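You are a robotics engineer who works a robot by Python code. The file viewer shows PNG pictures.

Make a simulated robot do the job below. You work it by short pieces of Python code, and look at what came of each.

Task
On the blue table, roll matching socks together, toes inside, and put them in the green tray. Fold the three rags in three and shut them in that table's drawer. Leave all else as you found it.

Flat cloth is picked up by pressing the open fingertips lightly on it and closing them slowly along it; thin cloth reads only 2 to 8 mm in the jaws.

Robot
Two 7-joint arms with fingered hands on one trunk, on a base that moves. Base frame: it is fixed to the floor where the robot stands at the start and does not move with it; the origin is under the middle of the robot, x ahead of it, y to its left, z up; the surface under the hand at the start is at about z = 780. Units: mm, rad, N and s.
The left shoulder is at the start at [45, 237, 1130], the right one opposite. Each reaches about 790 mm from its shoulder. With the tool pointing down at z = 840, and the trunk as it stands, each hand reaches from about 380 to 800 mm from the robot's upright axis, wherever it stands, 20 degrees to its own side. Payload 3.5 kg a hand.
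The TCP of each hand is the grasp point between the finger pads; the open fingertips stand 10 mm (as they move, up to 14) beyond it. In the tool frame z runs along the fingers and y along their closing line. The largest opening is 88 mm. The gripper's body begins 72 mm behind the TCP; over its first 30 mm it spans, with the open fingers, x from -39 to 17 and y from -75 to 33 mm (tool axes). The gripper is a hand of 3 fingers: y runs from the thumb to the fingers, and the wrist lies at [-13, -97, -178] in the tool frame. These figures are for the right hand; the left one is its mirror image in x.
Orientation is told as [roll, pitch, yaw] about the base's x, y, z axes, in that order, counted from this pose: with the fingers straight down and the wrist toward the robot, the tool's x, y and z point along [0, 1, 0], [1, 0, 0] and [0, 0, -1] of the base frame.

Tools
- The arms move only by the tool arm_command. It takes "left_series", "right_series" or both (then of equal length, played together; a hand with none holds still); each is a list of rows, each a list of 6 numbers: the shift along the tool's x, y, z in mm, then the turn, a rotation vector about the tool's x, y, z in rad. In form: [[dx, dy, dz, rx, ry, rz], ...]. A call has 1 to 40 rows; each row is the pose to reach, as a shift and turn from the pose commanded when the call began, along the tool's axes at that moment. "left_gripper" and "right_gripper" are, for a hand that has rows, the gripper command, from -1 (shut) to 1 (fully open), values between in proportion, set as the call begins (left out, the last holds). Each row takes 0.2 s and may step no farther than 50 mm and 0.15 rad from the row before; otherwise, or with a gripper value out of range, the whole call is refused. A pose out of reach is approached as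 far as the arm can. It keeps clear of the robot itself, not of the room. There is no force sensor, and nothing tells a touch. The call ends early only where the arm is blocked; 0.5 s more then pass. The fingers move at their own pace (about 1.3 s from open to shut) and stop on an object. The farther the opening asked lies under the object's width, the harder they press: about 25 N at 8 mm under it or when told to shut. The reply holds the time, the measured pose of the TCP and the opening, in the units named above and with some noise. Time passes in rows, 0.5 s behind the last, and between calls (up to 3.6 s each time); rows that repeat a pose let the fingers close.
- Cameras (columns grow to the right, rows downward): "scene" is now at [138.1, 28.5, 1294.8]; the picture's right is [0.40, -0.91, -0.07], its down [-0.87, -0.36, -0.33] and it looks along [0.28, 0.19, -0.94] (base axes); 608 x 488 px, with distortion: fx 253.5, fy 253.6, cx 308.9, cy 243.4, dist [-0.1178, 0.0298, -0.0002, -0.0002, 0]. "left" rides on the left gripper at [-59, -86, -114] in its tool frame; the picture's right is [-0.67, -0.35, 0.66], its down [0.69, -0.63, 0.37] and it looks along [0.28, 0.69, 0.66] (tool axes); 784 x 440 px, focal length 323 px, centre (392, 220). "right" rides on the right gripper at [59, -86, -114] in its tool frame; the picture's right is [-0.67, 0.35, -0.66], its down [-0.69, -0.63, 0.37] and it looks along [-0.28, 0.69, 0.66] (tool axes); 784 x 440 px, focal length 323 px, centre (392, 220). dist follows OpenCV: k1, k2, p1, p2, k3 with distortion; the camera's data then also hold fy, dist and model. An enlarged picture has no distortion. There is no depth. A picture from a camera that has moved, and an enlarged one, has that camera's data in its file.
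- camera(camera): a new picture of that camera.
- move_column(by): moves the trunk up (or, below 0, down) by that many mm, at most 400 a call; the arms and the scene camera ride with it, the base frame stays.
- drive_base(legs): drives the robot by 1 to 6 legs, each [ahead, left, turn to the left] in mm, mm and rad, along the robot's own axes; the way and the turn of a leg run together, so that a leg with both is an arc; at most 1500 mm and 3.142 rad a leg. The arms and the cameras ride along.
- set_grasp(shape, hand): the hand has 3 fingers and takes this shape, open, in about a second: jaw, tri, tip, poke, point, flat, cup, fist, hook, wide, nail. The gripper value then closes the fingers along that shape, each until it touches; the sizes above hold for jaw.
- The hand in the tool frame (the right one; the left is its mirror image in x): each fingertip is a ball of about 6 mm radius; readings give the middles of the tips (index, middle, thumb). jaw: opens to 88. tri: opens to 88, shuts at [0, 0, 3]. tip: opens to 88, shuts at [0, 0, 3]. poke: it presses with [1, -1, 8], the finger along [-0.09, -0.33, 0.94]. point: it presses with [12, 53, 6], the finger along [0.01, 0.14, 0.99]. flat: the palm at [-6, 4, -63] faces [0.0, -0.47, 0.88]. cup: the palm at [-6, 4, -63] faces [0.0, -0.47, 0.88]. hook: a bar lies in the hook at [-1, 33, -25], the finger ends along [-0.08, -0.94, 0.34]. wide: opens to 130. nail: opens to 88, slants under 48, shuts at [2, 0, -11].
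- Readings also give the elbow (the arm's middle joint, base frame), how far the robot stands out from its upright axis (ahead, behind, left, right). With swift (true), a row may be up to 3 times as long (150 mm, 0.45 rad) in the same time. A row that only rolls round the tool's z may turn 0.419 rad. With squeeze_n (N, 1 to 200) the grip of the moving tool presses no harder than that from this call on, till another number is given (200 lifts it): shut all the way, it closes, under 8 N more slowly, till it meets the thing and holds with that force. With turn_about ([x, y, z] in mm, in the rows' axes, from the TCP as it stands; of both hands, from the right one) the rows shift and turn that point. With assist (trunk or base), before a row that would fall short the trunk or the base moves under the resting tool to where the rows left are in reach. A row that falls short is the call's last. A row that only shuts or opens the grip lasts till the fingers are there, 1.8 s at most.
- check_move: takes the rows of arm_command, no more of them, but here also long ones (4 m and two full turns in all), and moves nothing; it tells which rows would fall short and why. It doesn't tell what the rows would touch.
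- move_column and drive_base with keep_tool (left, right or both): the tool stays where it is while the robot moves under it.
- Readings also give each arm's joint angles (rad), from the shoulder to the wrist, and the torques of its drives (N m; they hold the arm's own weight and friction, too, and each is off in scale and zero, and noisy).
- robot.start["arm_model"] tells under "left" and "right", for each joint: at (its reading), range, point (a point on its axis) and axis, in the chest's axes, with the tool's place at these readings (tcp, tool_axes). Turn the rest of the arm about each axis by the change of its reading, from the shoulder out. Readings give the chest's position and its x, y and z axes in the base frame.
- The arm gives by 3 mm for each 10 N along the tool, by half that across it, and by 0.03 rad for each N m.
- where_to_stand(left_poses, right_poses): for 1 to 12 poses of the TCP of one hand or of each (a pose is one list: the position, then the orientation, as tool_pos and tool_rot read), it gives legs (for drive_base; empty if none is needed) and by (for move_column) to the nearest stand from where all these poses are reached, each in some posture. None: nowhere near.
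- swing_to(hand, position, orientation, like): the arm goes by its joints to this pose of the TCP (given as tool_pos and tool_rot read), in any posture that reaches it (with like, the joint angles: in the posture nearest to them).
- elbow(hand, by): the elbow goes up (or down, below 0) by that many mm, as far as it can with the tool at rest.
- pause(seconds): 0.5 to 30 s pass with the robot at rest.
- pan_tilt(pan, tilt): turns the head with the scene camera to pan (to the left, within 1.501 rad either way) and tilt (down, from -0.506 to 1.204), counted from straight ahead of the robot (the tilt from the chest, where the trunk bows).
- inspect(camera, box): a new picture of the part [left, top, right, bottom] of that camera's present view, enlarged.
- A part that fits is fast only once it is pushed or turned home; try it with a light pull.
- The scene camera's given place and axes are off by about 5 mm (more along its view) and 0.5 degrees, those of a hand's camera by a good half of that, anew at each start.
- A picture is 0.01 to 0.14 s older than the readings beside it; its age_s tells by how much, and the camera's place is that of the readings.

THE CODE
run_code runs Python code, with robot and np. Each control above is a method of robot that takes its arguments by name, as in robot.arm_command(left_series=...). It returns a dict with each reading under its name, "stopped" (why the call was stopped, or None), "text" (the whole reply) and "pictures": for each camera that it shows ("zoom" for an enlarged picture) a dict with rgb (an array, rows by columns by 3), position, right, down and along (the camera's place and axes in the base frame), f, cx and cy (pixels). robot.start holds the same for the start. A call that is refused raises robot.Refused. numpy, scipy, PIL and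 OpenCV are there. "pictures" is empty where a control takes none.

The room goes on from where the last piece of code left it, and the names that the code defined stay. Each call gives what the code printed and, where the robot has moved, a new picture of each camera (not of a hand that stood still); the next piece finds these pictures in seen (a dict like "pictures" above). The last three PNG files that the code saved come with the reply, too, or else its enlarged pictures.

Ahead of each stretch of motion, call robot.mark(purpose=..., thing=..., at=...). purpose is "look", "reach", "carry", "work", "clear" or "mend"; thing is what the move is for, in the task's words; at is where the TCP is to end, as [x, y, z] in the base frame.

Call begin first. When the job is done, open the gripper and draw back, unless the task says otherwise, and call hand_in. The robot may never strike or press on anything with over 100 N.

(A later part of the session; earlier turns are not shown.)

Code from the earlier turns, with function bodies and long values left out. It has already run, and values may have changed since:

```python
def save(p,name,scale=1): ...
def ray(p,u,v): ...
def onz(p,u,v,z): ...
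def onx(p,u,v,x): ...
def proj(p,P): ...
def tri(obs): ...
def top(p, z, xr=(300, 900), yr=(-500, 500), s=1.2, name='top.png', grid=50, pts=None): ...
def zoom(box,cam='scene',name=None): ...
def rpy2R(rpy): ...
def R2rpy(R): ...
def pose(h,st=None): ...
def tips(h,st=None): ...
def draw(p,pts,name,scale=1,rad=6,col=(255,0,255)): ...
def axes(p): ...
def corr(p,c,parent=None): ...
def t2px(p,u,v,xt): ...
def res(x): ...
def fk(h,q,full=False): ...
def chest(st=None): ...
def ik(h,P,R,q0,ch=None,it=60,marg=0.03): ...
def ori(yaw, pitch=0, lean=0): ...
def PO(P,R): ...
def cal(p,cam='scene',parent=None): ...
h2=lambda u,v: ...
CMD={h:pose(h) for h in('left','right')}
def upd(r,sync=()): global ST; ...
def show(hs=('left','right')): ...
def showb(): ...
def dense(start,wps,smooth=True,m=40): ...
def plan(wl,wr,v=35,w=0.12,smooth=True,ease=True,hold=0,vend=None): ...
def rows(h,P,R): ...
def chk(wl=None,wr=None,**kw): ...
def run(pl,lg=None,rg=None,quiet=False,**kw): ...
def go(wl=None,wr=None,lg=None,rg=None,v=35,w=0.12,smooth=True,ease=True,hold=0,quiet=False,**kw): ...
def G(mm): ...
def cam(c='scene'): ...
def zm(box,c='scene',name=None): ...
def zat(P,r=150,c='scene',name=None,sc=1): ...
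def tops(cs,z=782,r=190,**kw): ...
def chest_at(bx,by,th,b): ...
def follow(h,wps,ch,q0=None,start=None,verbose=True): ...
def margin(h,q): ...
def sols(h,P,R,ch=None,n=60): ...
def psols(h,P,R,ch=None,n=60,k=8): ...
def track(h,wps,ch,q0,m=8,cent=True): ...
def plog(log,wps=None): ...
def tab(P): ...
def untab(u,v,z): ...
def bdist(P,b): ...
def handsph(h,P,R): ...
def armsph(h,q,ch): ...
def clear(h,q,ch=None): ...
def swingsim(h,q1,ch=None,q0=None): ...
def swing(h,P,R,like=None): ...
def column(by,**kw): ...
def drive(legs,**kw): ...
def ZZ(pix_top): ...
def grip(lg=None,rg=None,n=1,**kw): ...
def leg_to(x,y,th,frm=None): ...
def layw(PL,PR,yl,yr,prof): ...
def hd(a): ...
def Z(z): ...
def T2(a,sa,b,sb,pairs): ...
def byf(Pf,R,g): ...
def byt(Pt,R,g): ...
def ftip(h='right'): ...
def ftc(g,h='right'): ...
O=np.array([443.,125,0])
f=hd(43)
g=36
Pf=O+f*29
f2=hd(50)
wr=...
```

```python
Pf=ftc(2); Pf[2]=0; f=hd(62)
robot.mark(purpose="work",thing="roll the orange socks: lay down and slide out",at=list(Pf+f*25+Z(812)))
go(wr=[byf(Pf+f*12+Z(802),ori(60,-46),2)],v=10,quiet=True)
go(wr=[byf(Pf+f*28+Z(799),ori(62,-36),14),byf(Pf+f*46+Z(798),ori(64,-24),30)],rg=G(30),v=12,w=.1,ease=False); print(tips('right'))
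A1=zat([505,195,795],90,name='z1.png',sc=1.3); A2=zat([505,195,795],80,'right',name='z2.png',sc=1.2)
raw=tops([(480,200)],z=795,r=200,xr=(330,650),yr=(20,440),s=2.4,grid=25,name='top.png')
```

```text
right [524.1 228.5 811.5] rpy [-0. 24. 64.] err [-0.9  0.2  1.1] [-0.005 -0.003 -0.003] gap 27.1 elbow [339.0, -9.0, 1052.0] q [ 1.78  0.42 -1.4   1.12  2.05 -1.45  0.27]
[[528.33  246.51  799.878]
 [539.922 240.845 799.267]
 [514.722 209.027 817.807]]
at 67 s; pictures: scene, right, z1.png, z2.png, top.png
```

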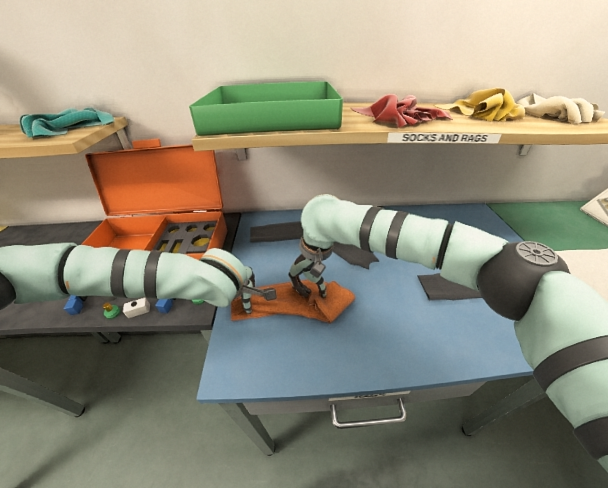

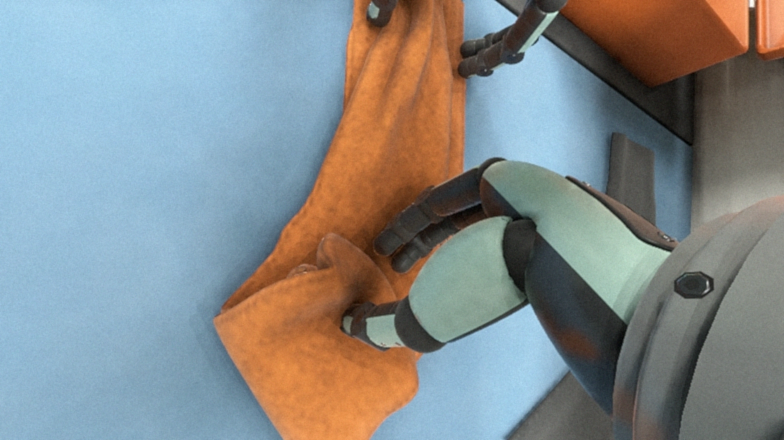

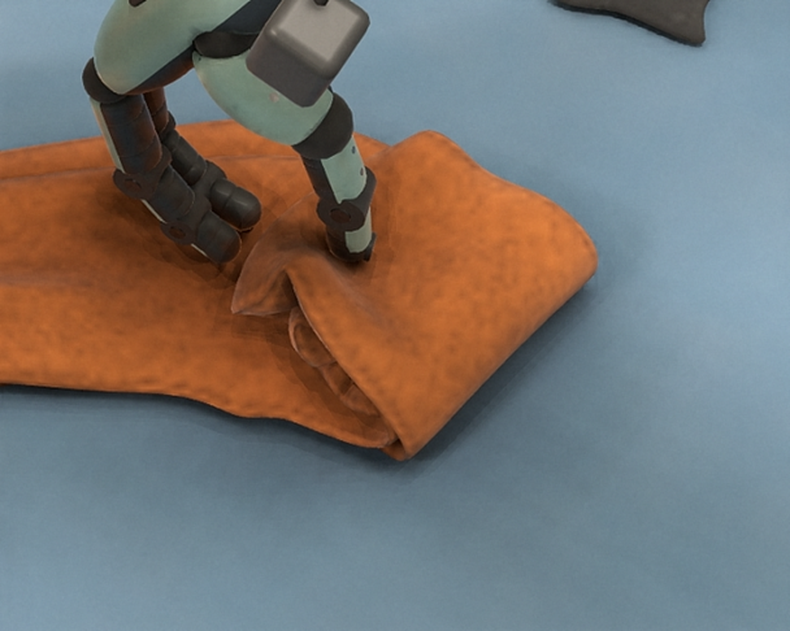

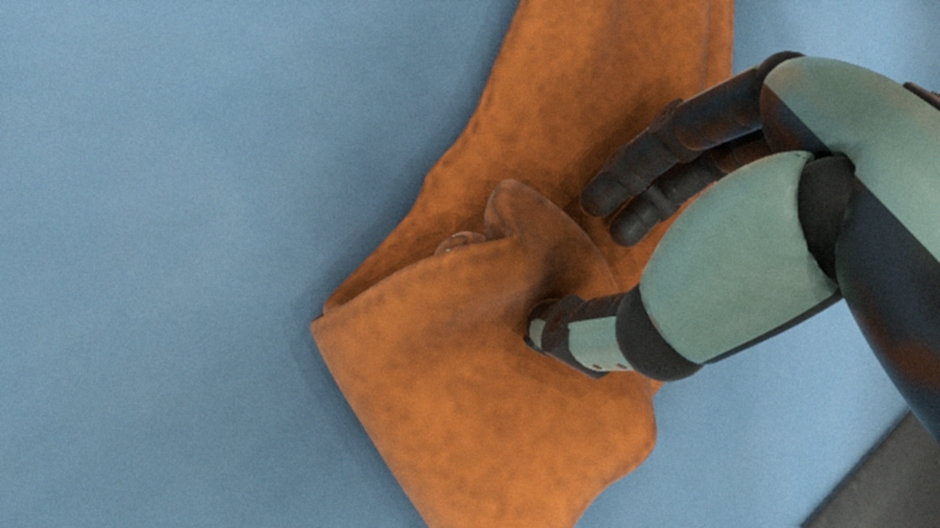

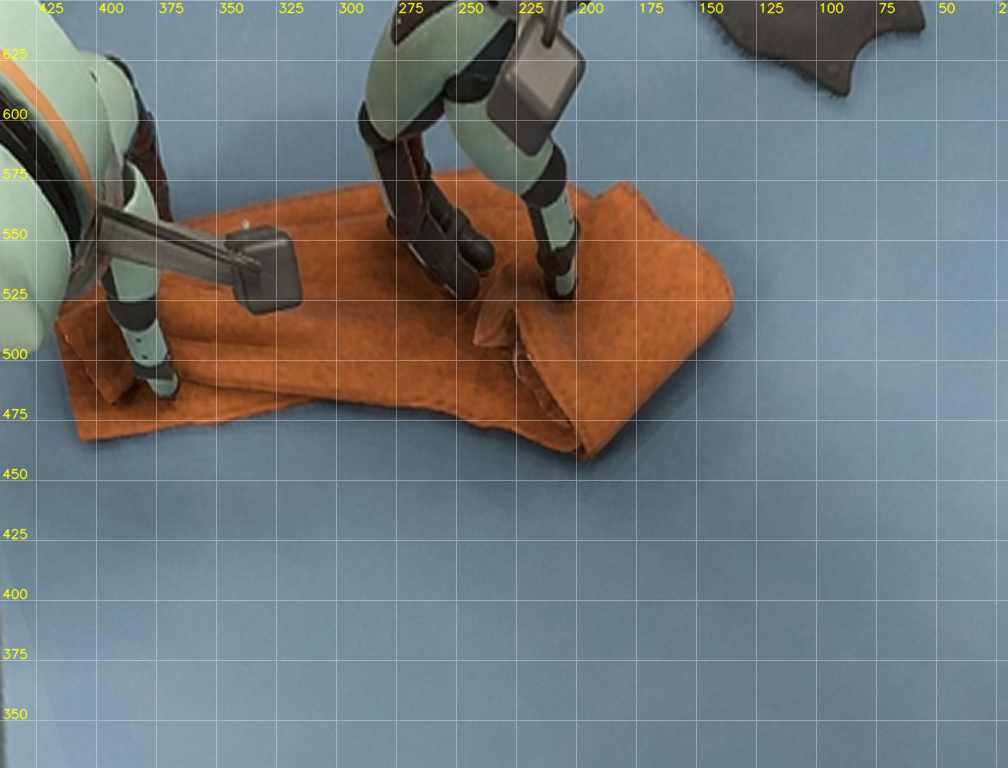

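```python
robot.mark(purpose="work",thing="roll the orange socks: lift off for the next turn",at=[505,130,850])
P,R=CMD['right']
go(wr=[(P+Z(14),ori(64,-22))],v=5,quiet=True)
A1=zat([505,195,795],90,name='z1.png',sc=1.3)
go(wl=[([524,375,825],None),([430,400,900],ori(-10))],wr=[(P+Z(35),ori(60,-10)),([505,130,850],ori(50,12))],rg=G(42),v=30,w=.14)
raw=tops([(480,200)],z=795,r=200,xr=(330,650),yr=(20,440),s=2.4,grid=25,name='top.png')
```

```text
left [428.9 400.1 902.1] rpy [  0.  -0. -10.] err [-1.1  0.1  2.1] [ 0.002 -0.002 -0.   ] gap 53.1 elbow [260.0, 703.0, 1133.0] q [ 1.77  1.5  -1.4   2.45  1.48 -1.45  1.84]
right [504.1 129.9 851.4] rpy [ -0. -12.  50.] err [-0.9 -0.1  1.4] [-0.002 -0.005  0.   ] gap 38.6 elbow [252.0, -207.0, 1033.0] q [ 1.45  1.08 -1.19  1.89  1.48 -0.76  0.45]
at 70 s; pictures: scene, right, left, z1.png, top.png
```

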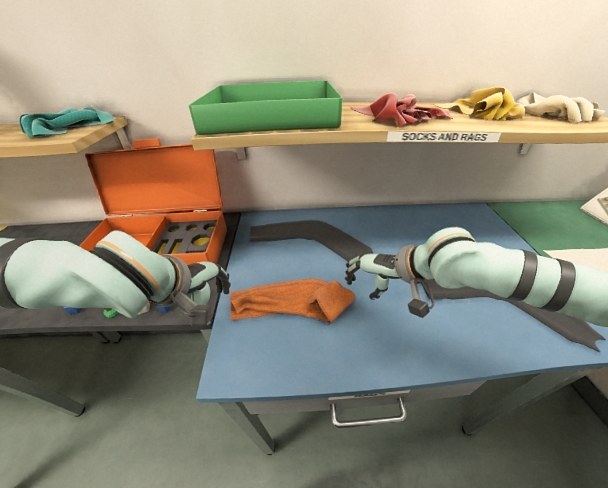

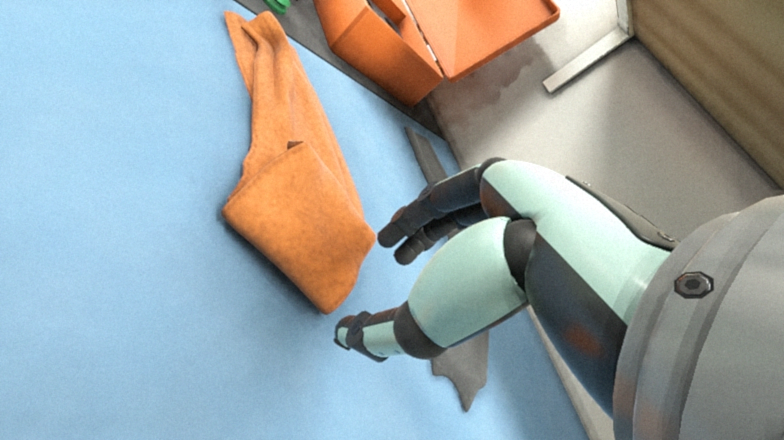

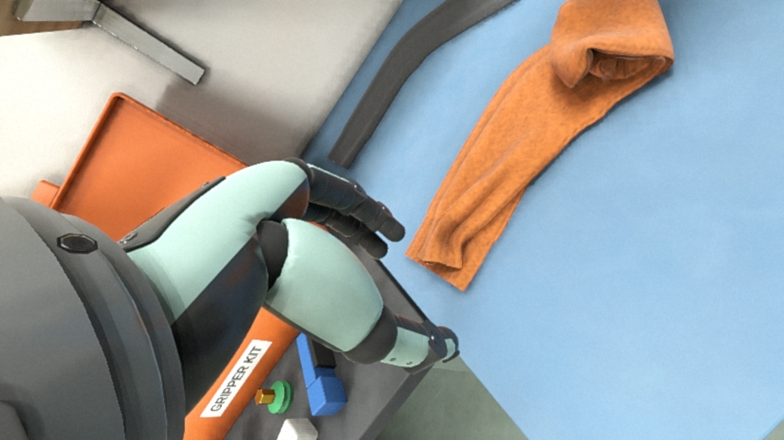

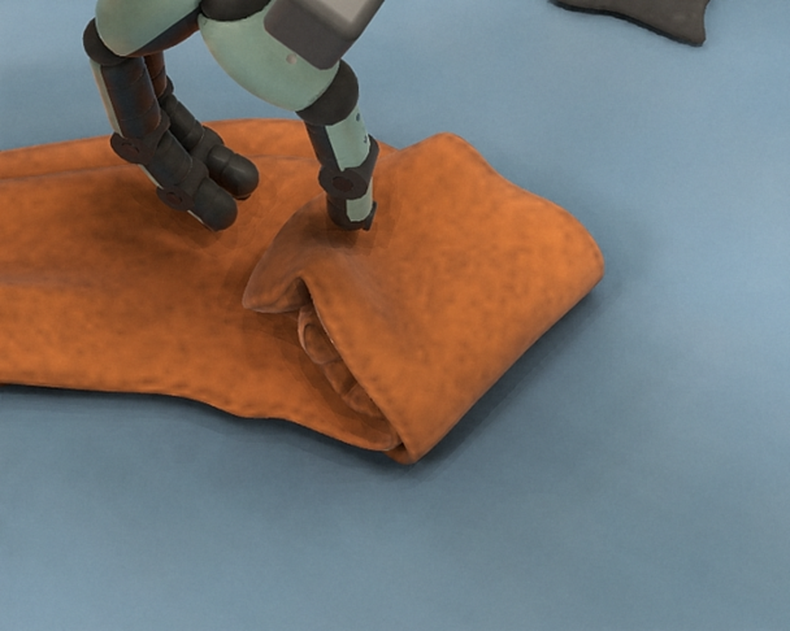

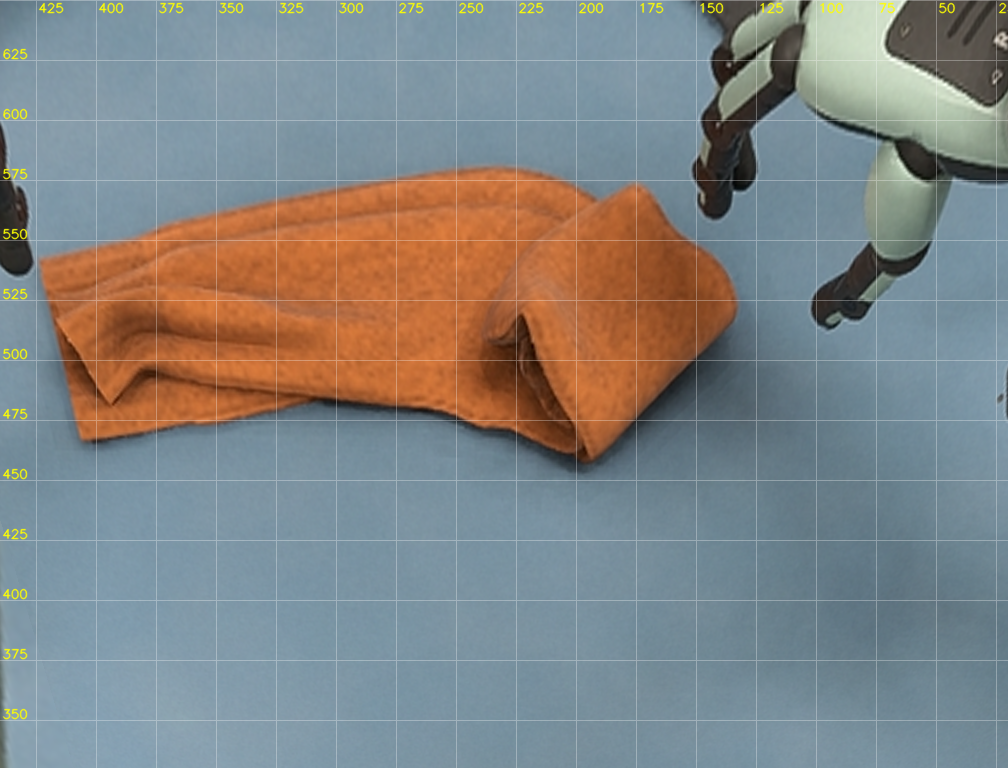

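```python
robot.mark(purpose="reach",thing="orange sock roll",at=[505,130,850])
drive([leg_to(-40,390,0.0)],keep_tool='right')
raw=tops([(480,250)],z=790,r=200,xr=(330,650),yr=(20,440),s=2.4,grid=25,name='top.png')
A1=zat([505,195,795],90,name='z1.png',sc=1.3)
```

```text
base [-33.2, 391.5, -0.004] chest [14.7, 389.4, 1053.1] 15.3 travel [-138.0, 317.0] out [590.0, 250.0, 550.0, 590.0] head [0.099, 0.45] t 73.7
left [425.9 585.3 901.9] rpy [ 0.  0. -5.] err [0. 0. 0.] [0. 0. 0.] gap 53.1 elbow [231.0, 873.0, 1133.0] q [ 1.77  1.5  -1.4   2.45  1.48 -1.45  1.84]
right [503.8 127.2 851.4] rpy [  0. -12.  50.] err [0. 0. 0.] [0. 0. 0.] gap 38.6 elbow [185.0, -126.0, 1070.0] q [ 1.13  1.57 -1.01  1.92  2.08 -0.62 -0.29]
at 74 s; pictures: scene, left, top.png, z1.png
```

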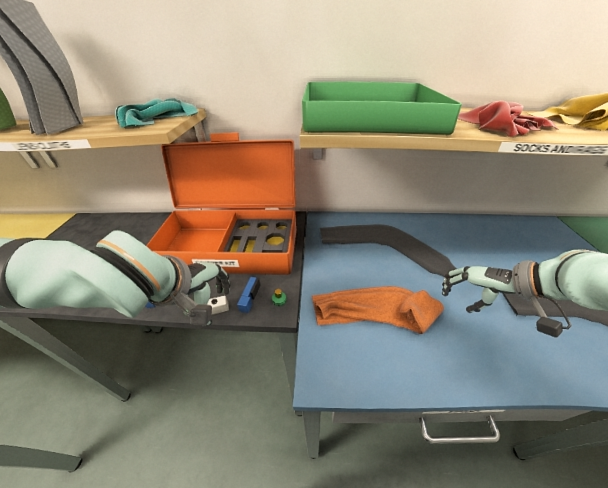

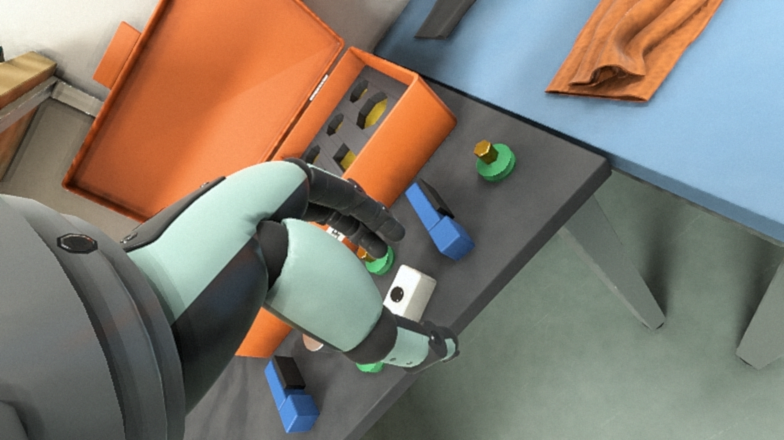

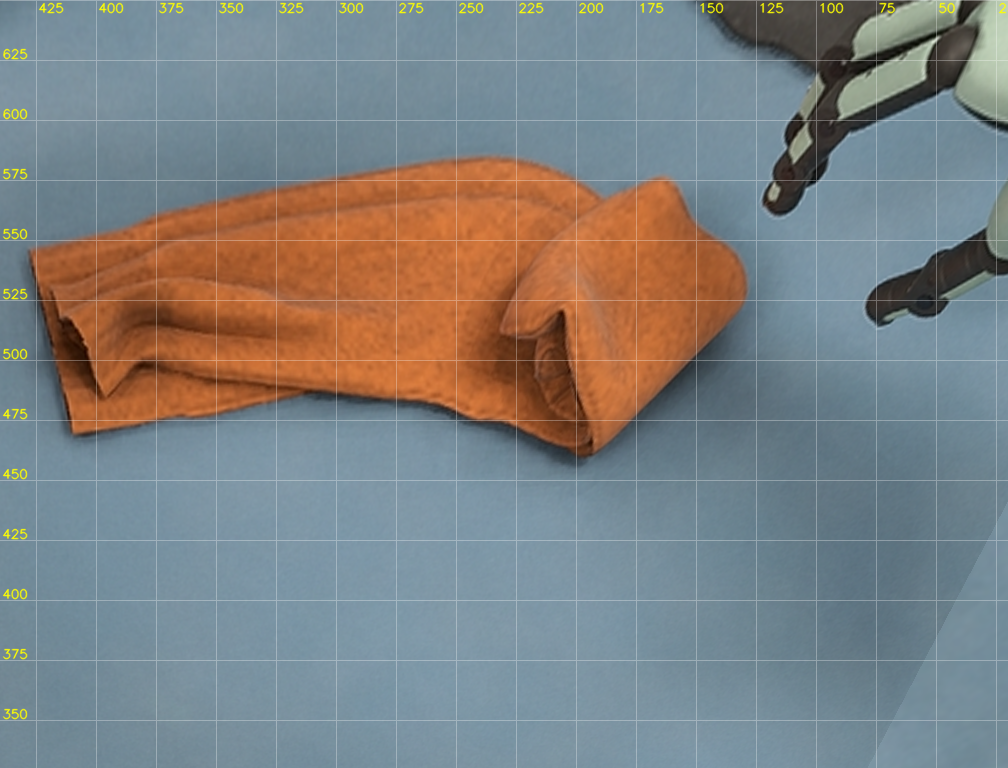

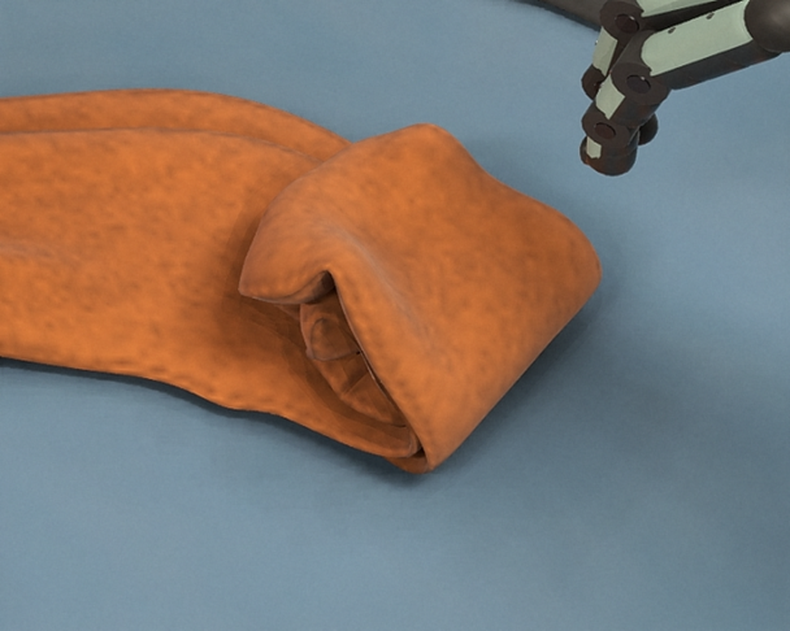

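```python
def pinch_rear(O,a,sf=37,zf=804,g0=40,g1=8,z1=797,via=None):
    O=np.array([O[0],O[1],0.]); f=hd(a)
    p0=np.degrees(np.arcsin((zf-788.5)/(g0+13))); p1=min(30,np.degrees(np.arcsin(min(1,(z1-786.5)/(g1+13)))))
    wr=(via or [])+[byf(O+f*(sf+2)+Z(zf+34),ori(a,p0-3),g0),byf(O+f*sf+Z(zf),ori(a,p0),g0)]
    go(wr=wr,rg=G(g0),v=24,w=.14,quiet=True)
    go(wr=[byf(O+f*(sf-2)+Z(z1),ori(a,p1),g1)],rg=G(g1),v=5,w=.08,ease=False,hold=3,squeeze_n=8); print(tips('right'))
robot.mark(purpose="work",thing="roll the orange socks: pinch the rear edge",at=[513,181,797])
pinch_rear((494,163),45,g1=6,z1=796)
A1=zat([505,195,795],90,name='z1.png',sc=1.3); A2=zat([505,195,795],80,'right',name='z2.png',sc=1.2)
wr=[byf([520,190,815],ori(50,10),6),byf([527,218,838],ori(66,-22),6),byf([530,252,826],ori(84,-46),6),byf([528,272,805],ori(92,-48),6)]
t=chk(wr=wr,v=22,w=.14)
```

```text
right [510.5 182.9 796. ] rpy [ -0. -30.  45.] err [0.4 1.  1.3] [-0.    -0.002  0.003] gap 10.6 elbow [187.0, -121.0, 1003.0] q [ 0.87  1.4  -0.97  1.97  1.14 -0.08  0.21]
[[514.629 194.43  798.599]
 [524.802 184.946 797.844]
 [504.786 176.713 788.583]]
14 rows: every row is in reach
right fingertips at the last pose, as now bent (base frame): [[521.0, 275.0, 805.0], [535.0, 275.0, 804.0], [527.0, 262.0, 821.0]]
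at 77 s; pictures: scene, right, z1.png, z2.png
```

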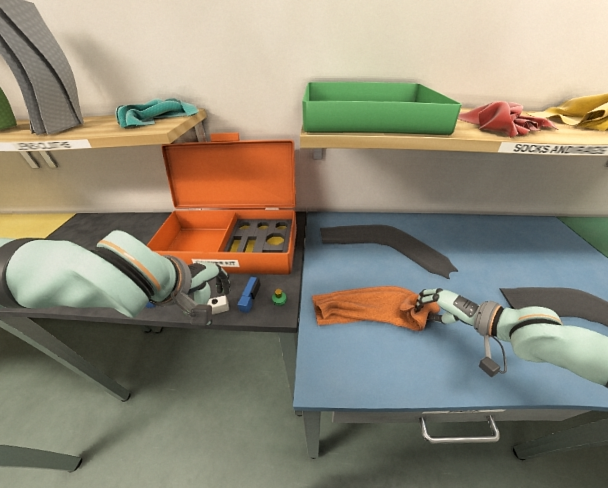

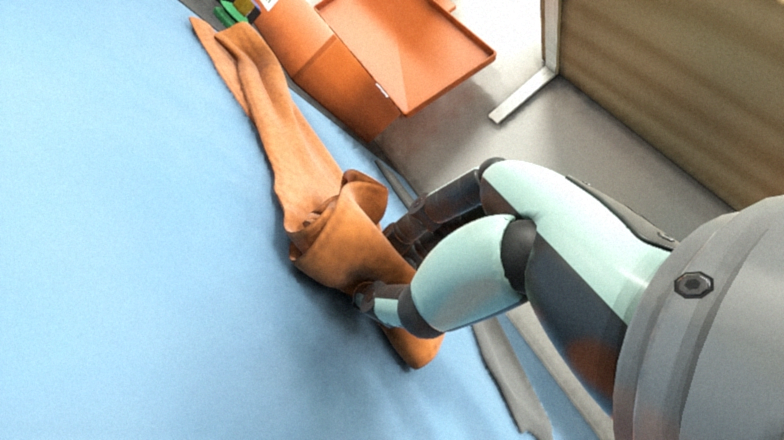

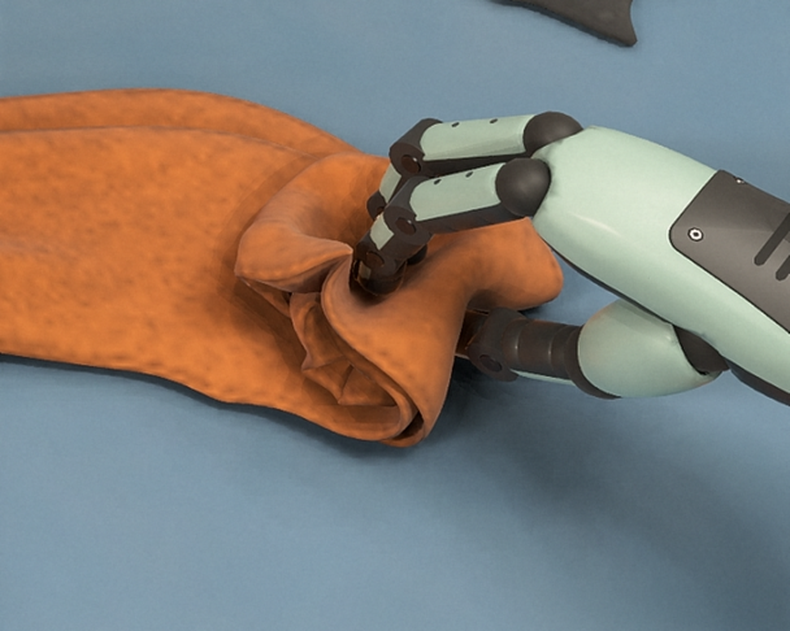

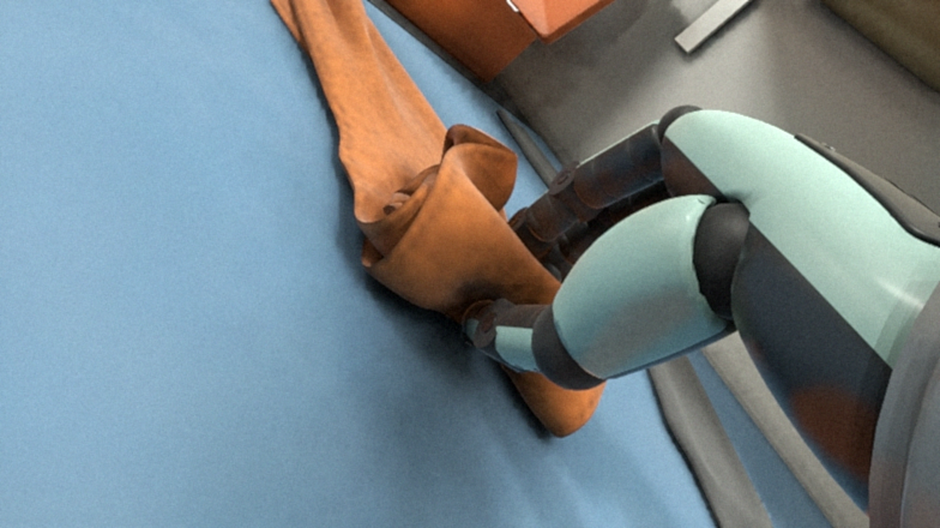

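```python
robot.mark(purpose="work",thing="roll the orange socks: turn over",at=list(wr[-1][0]))
go(wr=wr,v=22,w=.14); print(tips('right'))
A1=zat([525,265,800],90,name='z1.png',sc=1.3); A2=zat([525,265,800],80,'right',name='z2.png',sc=1.2)
raw=tops([(500,280)],z=795,r=180,xr=(380,650),yr=(100,480),s=2.6,grid=25,name='top.png')
```

```text
right [526.4 270.1 814.9] rpy [ 0. 48. 92.] err [0.3 1.6 0.2] [-0.     0.002  0.001] gap 9.6 elbow [371.0, 117.0, 1099.0] q [ 1.92  0.63 -1.72  1.34  2.22 -1.66 -0.04]
[[521.644 273.819 805.358]
 [535.33  274.46  805.464]
 [525.31  261.798 820.79 ]]
at 82 s; pictures: scene, right, z1.png, z2.png, top.png
```

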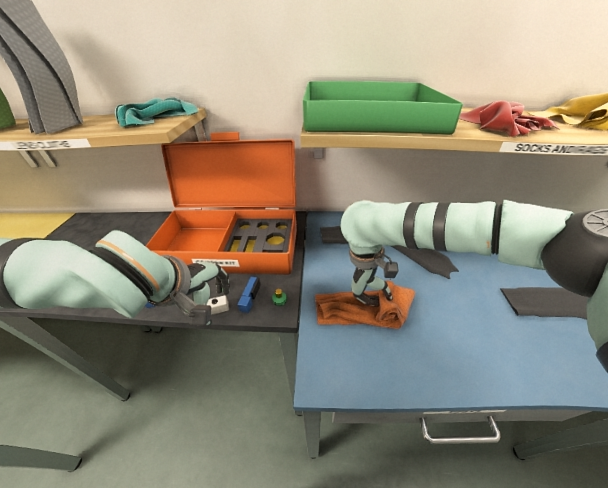

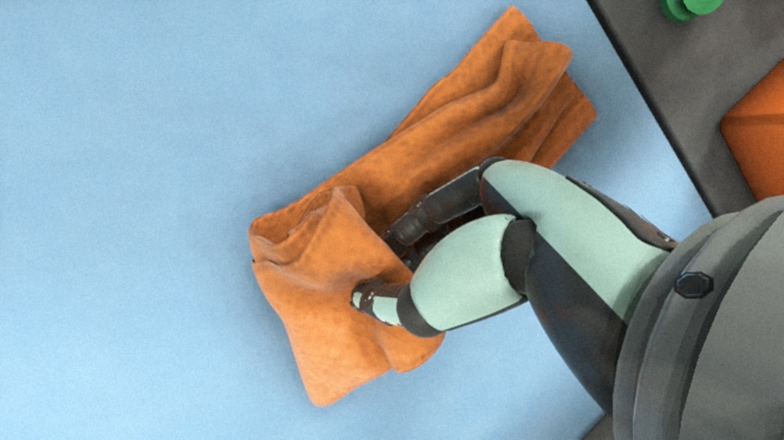

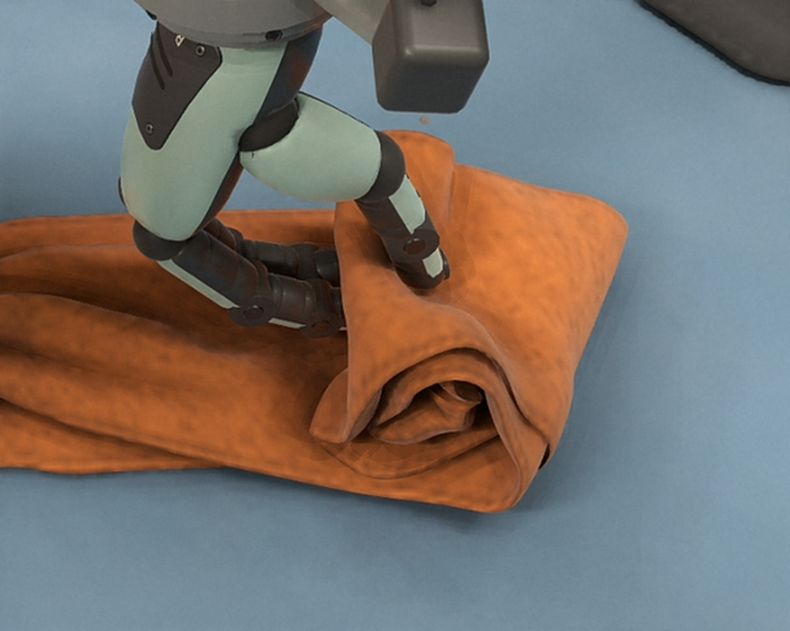

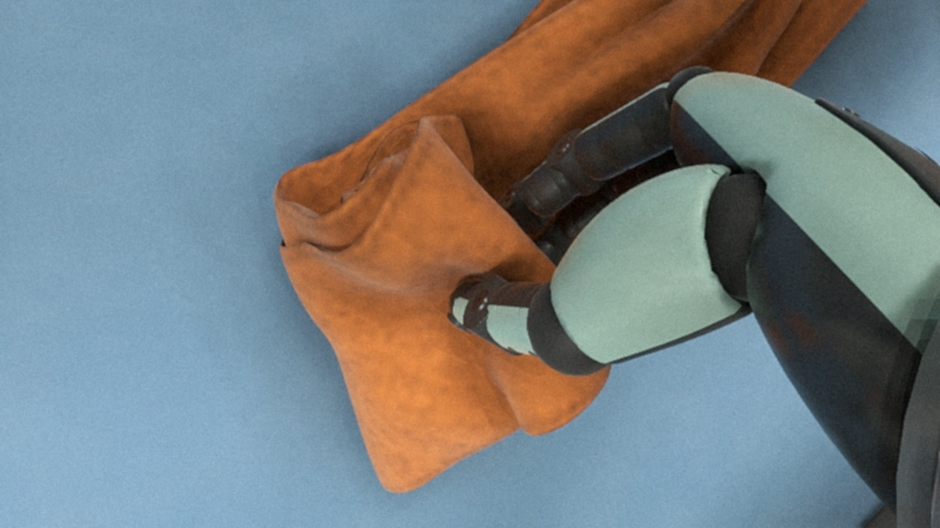

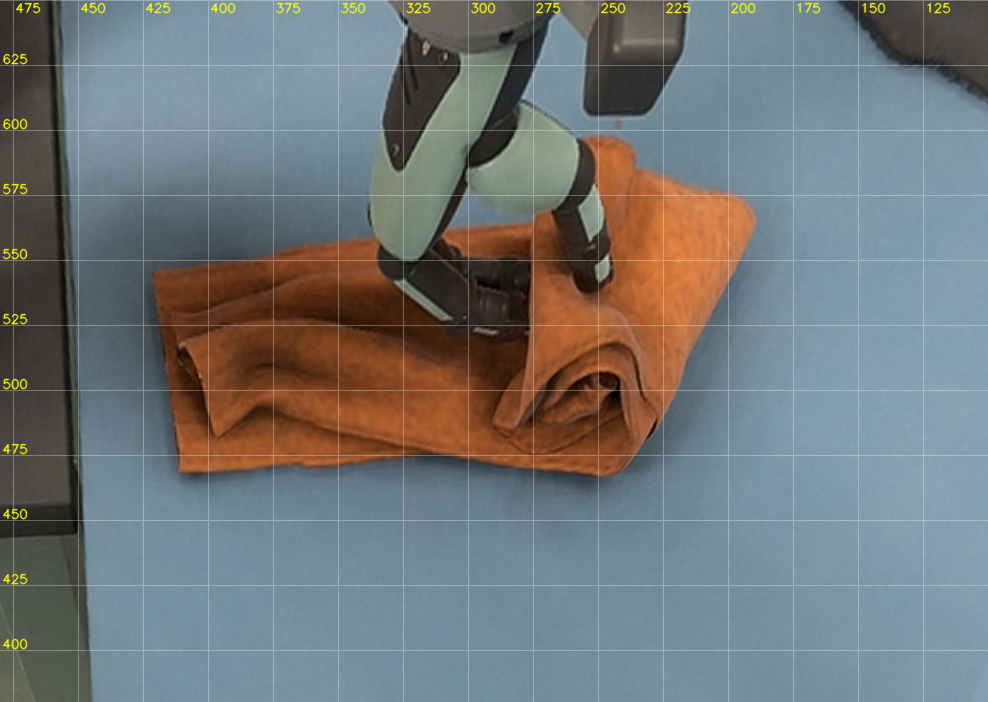

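```python
def slide_out(a,g,adv=10,z=802,gz=30):
    Pf=ftc(g); Pf[2]=0; f=hd(a)
    go(wr=[byf(Pf+f*adv+Z(z),ori(a,-46),g)],v=10,quiet=True)
    go(wr=[byf(Pf+f*(adv+16)+Z(z-1),ori(a,-36),g+12),byf(Pf+f*(adv+34)+Z(z),ori(a,-24),gz+g-2)],rg=G(gz+g-2),v=12,w=.1,ease=False,quiet=True)
robot.mark(purpose="work",thing="roll the orange socks: lay down and slide out",at=[526,295,815])
slide_out(94,6)
A1=zat([525,265,800],90,name='z1.png',sc=1.3)
P,R=CMD['right']
go(wr=[(P+Z(16),ori(94,-22)),(P+[0,-10,42],ori(90,-10)),([535,225,865],ori(84,8))],rg=G(46),v=18,w=.14)
A2=zat([525,265,800],90,name='z2.png',sc=1.3)
raw=tops([(500,280)],z=795,r=180,xr=(380,650),yr=(100,480),s=2.6,grid=25,name='top.png')
```

```text
right [535.4 226.  865.5] rpy [-0. -8. 84.] err [0.4 1.  0.5] [-0.002 -0.003 -0.003] gap 45.5 elbow [291.0, -53.0, 1050.0] q [ 1.46  1.17 -1.15  1.54  2.5  -1.16 -0.68]
at 86 s; pictures: scene, right, z1.png, z2.png, top.png
```

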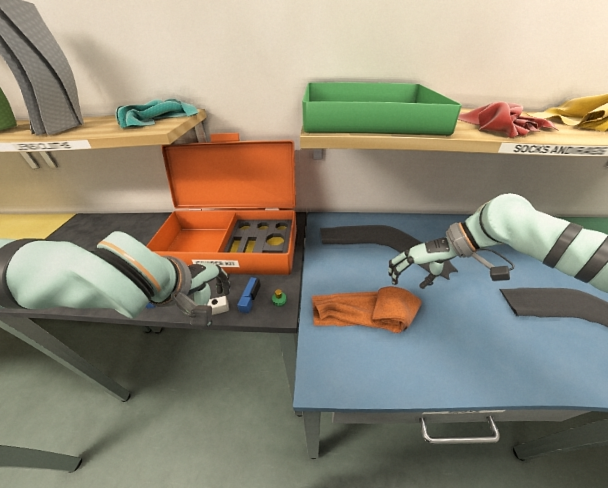

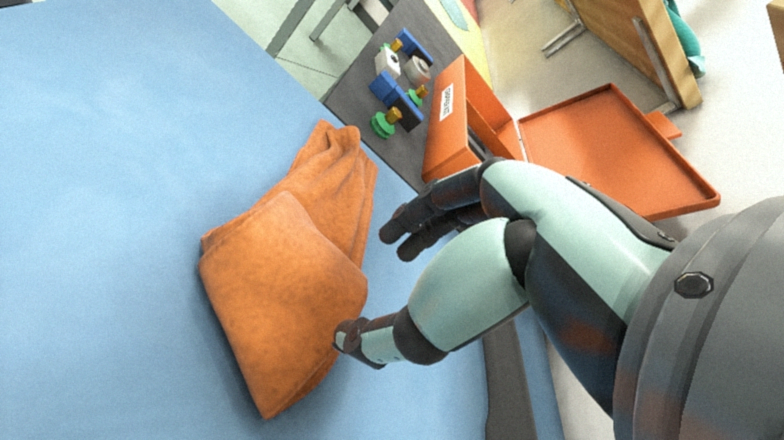

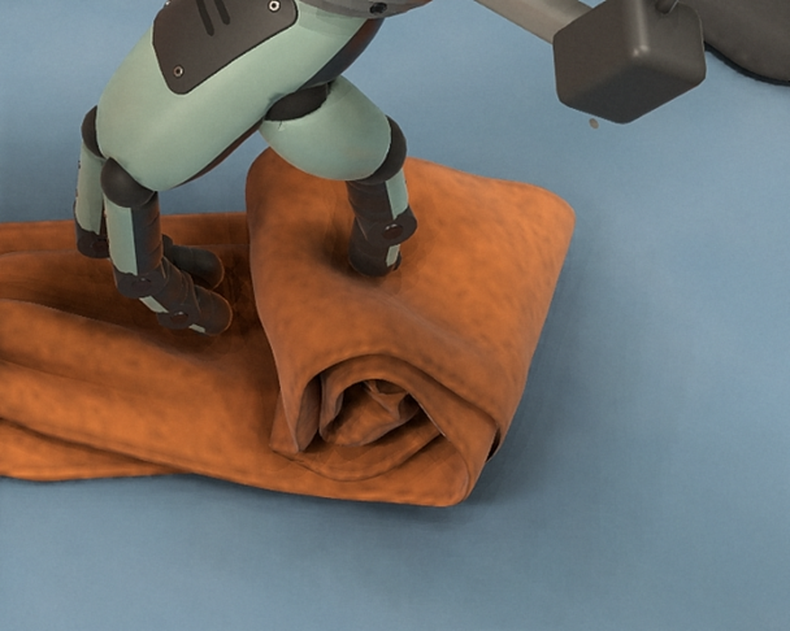

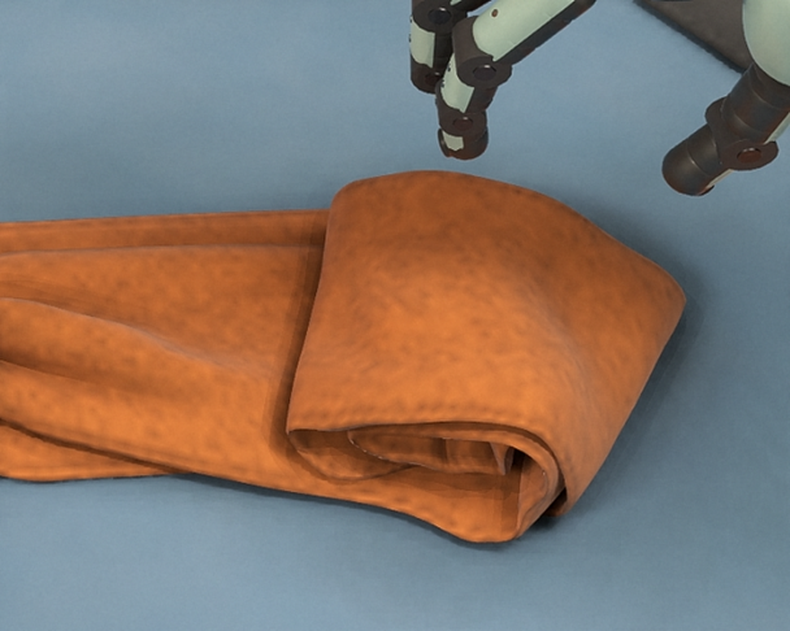

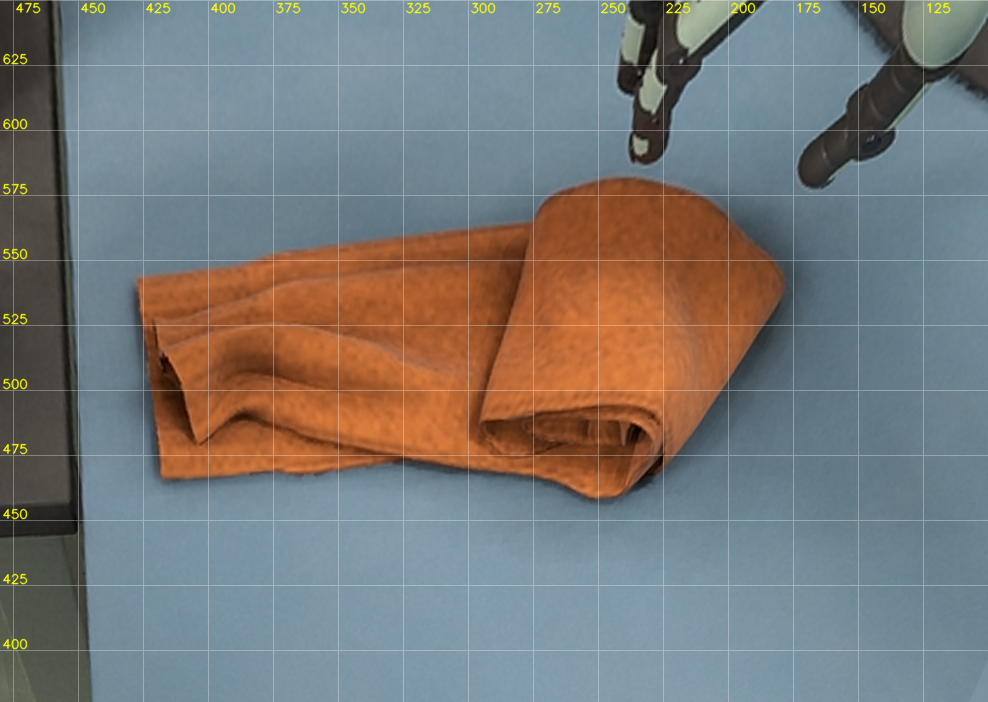

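```python
robot.mark(purpose="work",thing="roll the orange socks: pinch the rear edge",at=[520,236,798])
pinch_rear((503,206),66,sf=44,zf=808,g0=48,g1=9,z1=798)
A1=zat([520,255,800],90,name='z1.png',sc=1.3)
wr=[byf([520,250,817],ori(70,10),9),byf([520,284,842],ori(82,-22),9),byf([516,325,830],ori(94,-46),9),byf([513,348,806],ori(98,-48),9)]
t=chk(wr=wr,v=22,w=.14)
if 'short' not in t:
    robot.mark(purpose="work",thing="roll the orange socks: turn over",at=list(wr[-1][0]))
    go(wr=wr,v=22,w=.14); print(tips('right'))
    A1=zat([515,335,800],90,name='z2.png',sc=1.3)
    raw=tops([(500,300)],z=795,r=180,xr=(380,650),yr=(100,480),s=2.6,grid=25,name='top.png')
```

```text
right [513.7 235.4 797.5] rpy [ -0. -30.  66.] err [0.1 0.7 1.5] [ 0.004 -0.005  0.002] gap 12.5 elbow [224.0, -93.0, 964.0] q [ 0.93  1.2  -0.88  1.76  2.44 -0.54 -1.02]
[[513.384 248.026 799.757]
 [526.103 241.685 800.693]
 [510.031 227.57  789.897]]
13 rows: every row is in reach
right fingertips at the last pose, as now bent (base frame): [[506.0, 349.0, 807.0], [520.0, 351.0, 807.0], [513.0, 336.0, 824.0]]
right [512.4 345.1 817.7] rpy [-0. 48. 98.] err [0.8 1.7 0.8] [ 0.002 -0.002  0.002] gap 7.6 elbow [373.0, 176.0, 1101.0] q [ 1.97  0.44 -1.72  1.26  2.26 -1.66 -0.04]
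[[506.315 348.264 807.008]
 [520.929 349.893 807.981]
 [514.277 333.941 825.   ]]
at 93 s; pictures: scene, right, z1.png, z2.png, top.png
```

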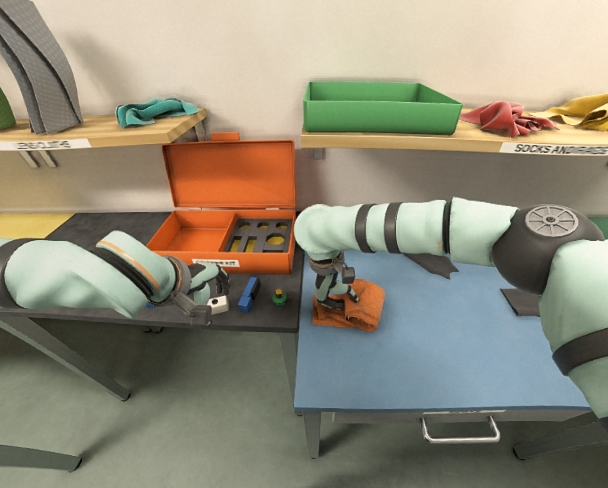

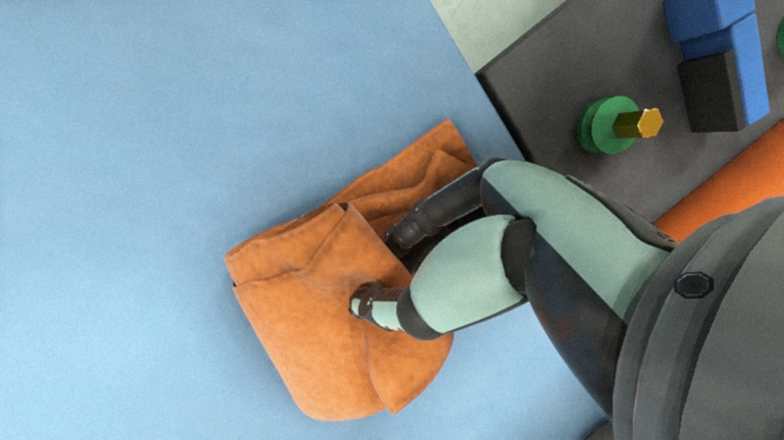

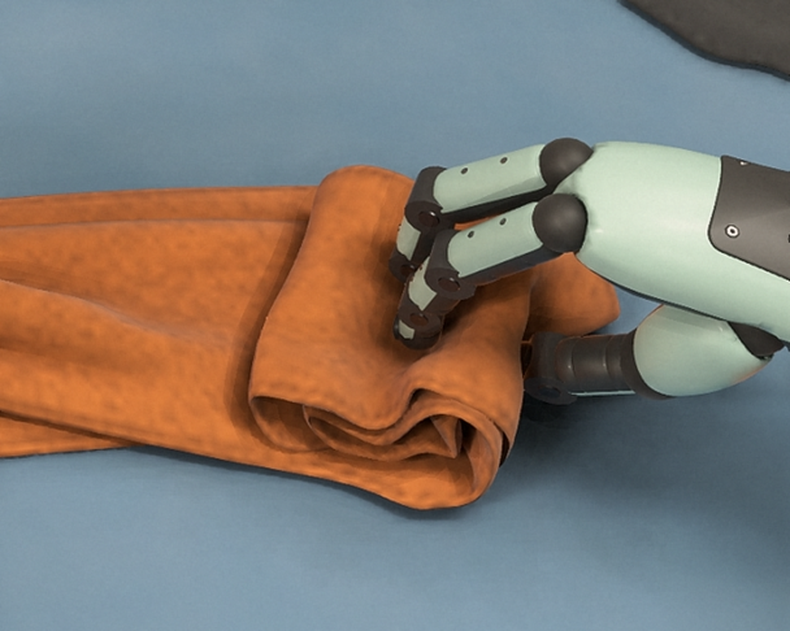

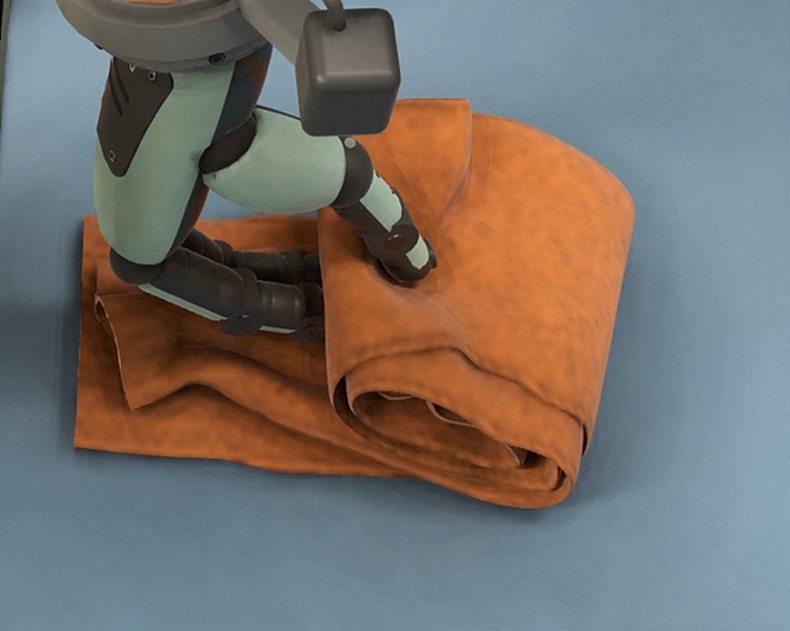

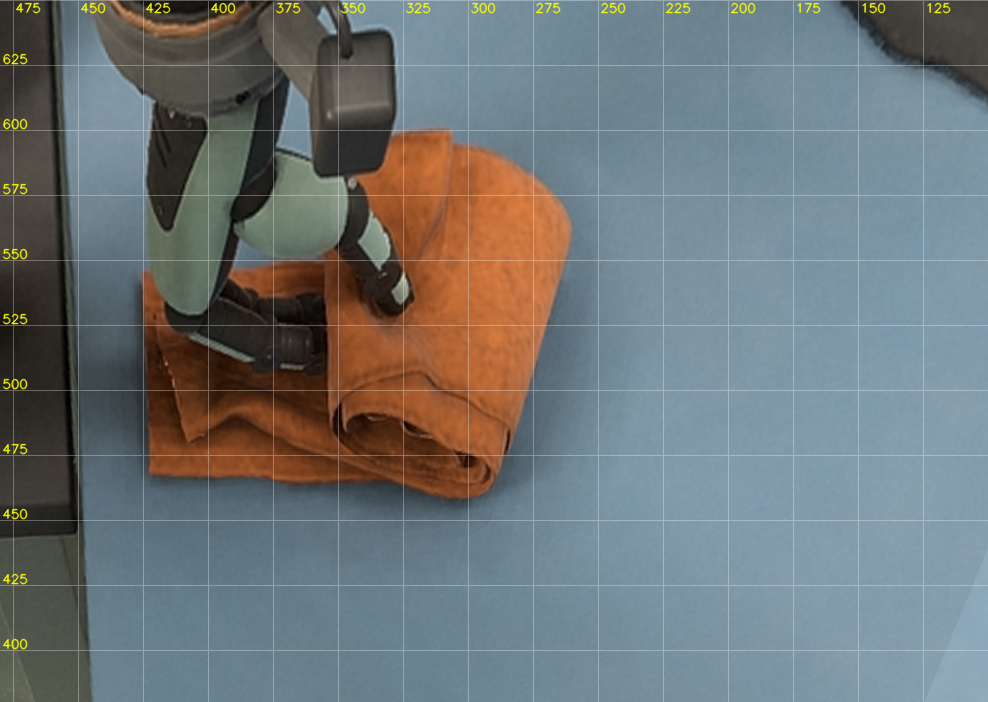

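```python
robot.mark(purpose="work",thing="roll the orange socks: lay down and slide out",at=[510,370,815])
slide_out(98,9,adv=8,z=803)
P,R=CMD['right']
go(wr=[(P+Z(16),ori(98,-22)),(P+[0,-10,42],ori(94,-10)),([520,295,865],ori(86,8))],rg=G(48),v=18,w=.14)
A2=zat([515,325,800],90,name='z2.png',sc=1.3)
raw=tops([(500,300)],z=795,r=180,xr=(380,650),yr=(100,480),s=2.6,grid=25,name='top.png')
```

```text
right [520.2 296.7 864.9] rpy [-0. -8. 86.] err [ 0.2  1.7 -0.1] [ 0.    -0.003  0.004] gap 47.9 elbow [315.0, -25.0, 1046.0] q [ 1.51  1.05 -1.18  1.61  2.37 -1.08 -0.55]
at 98 s; pictures: scene, right, z2.png, top.png
```

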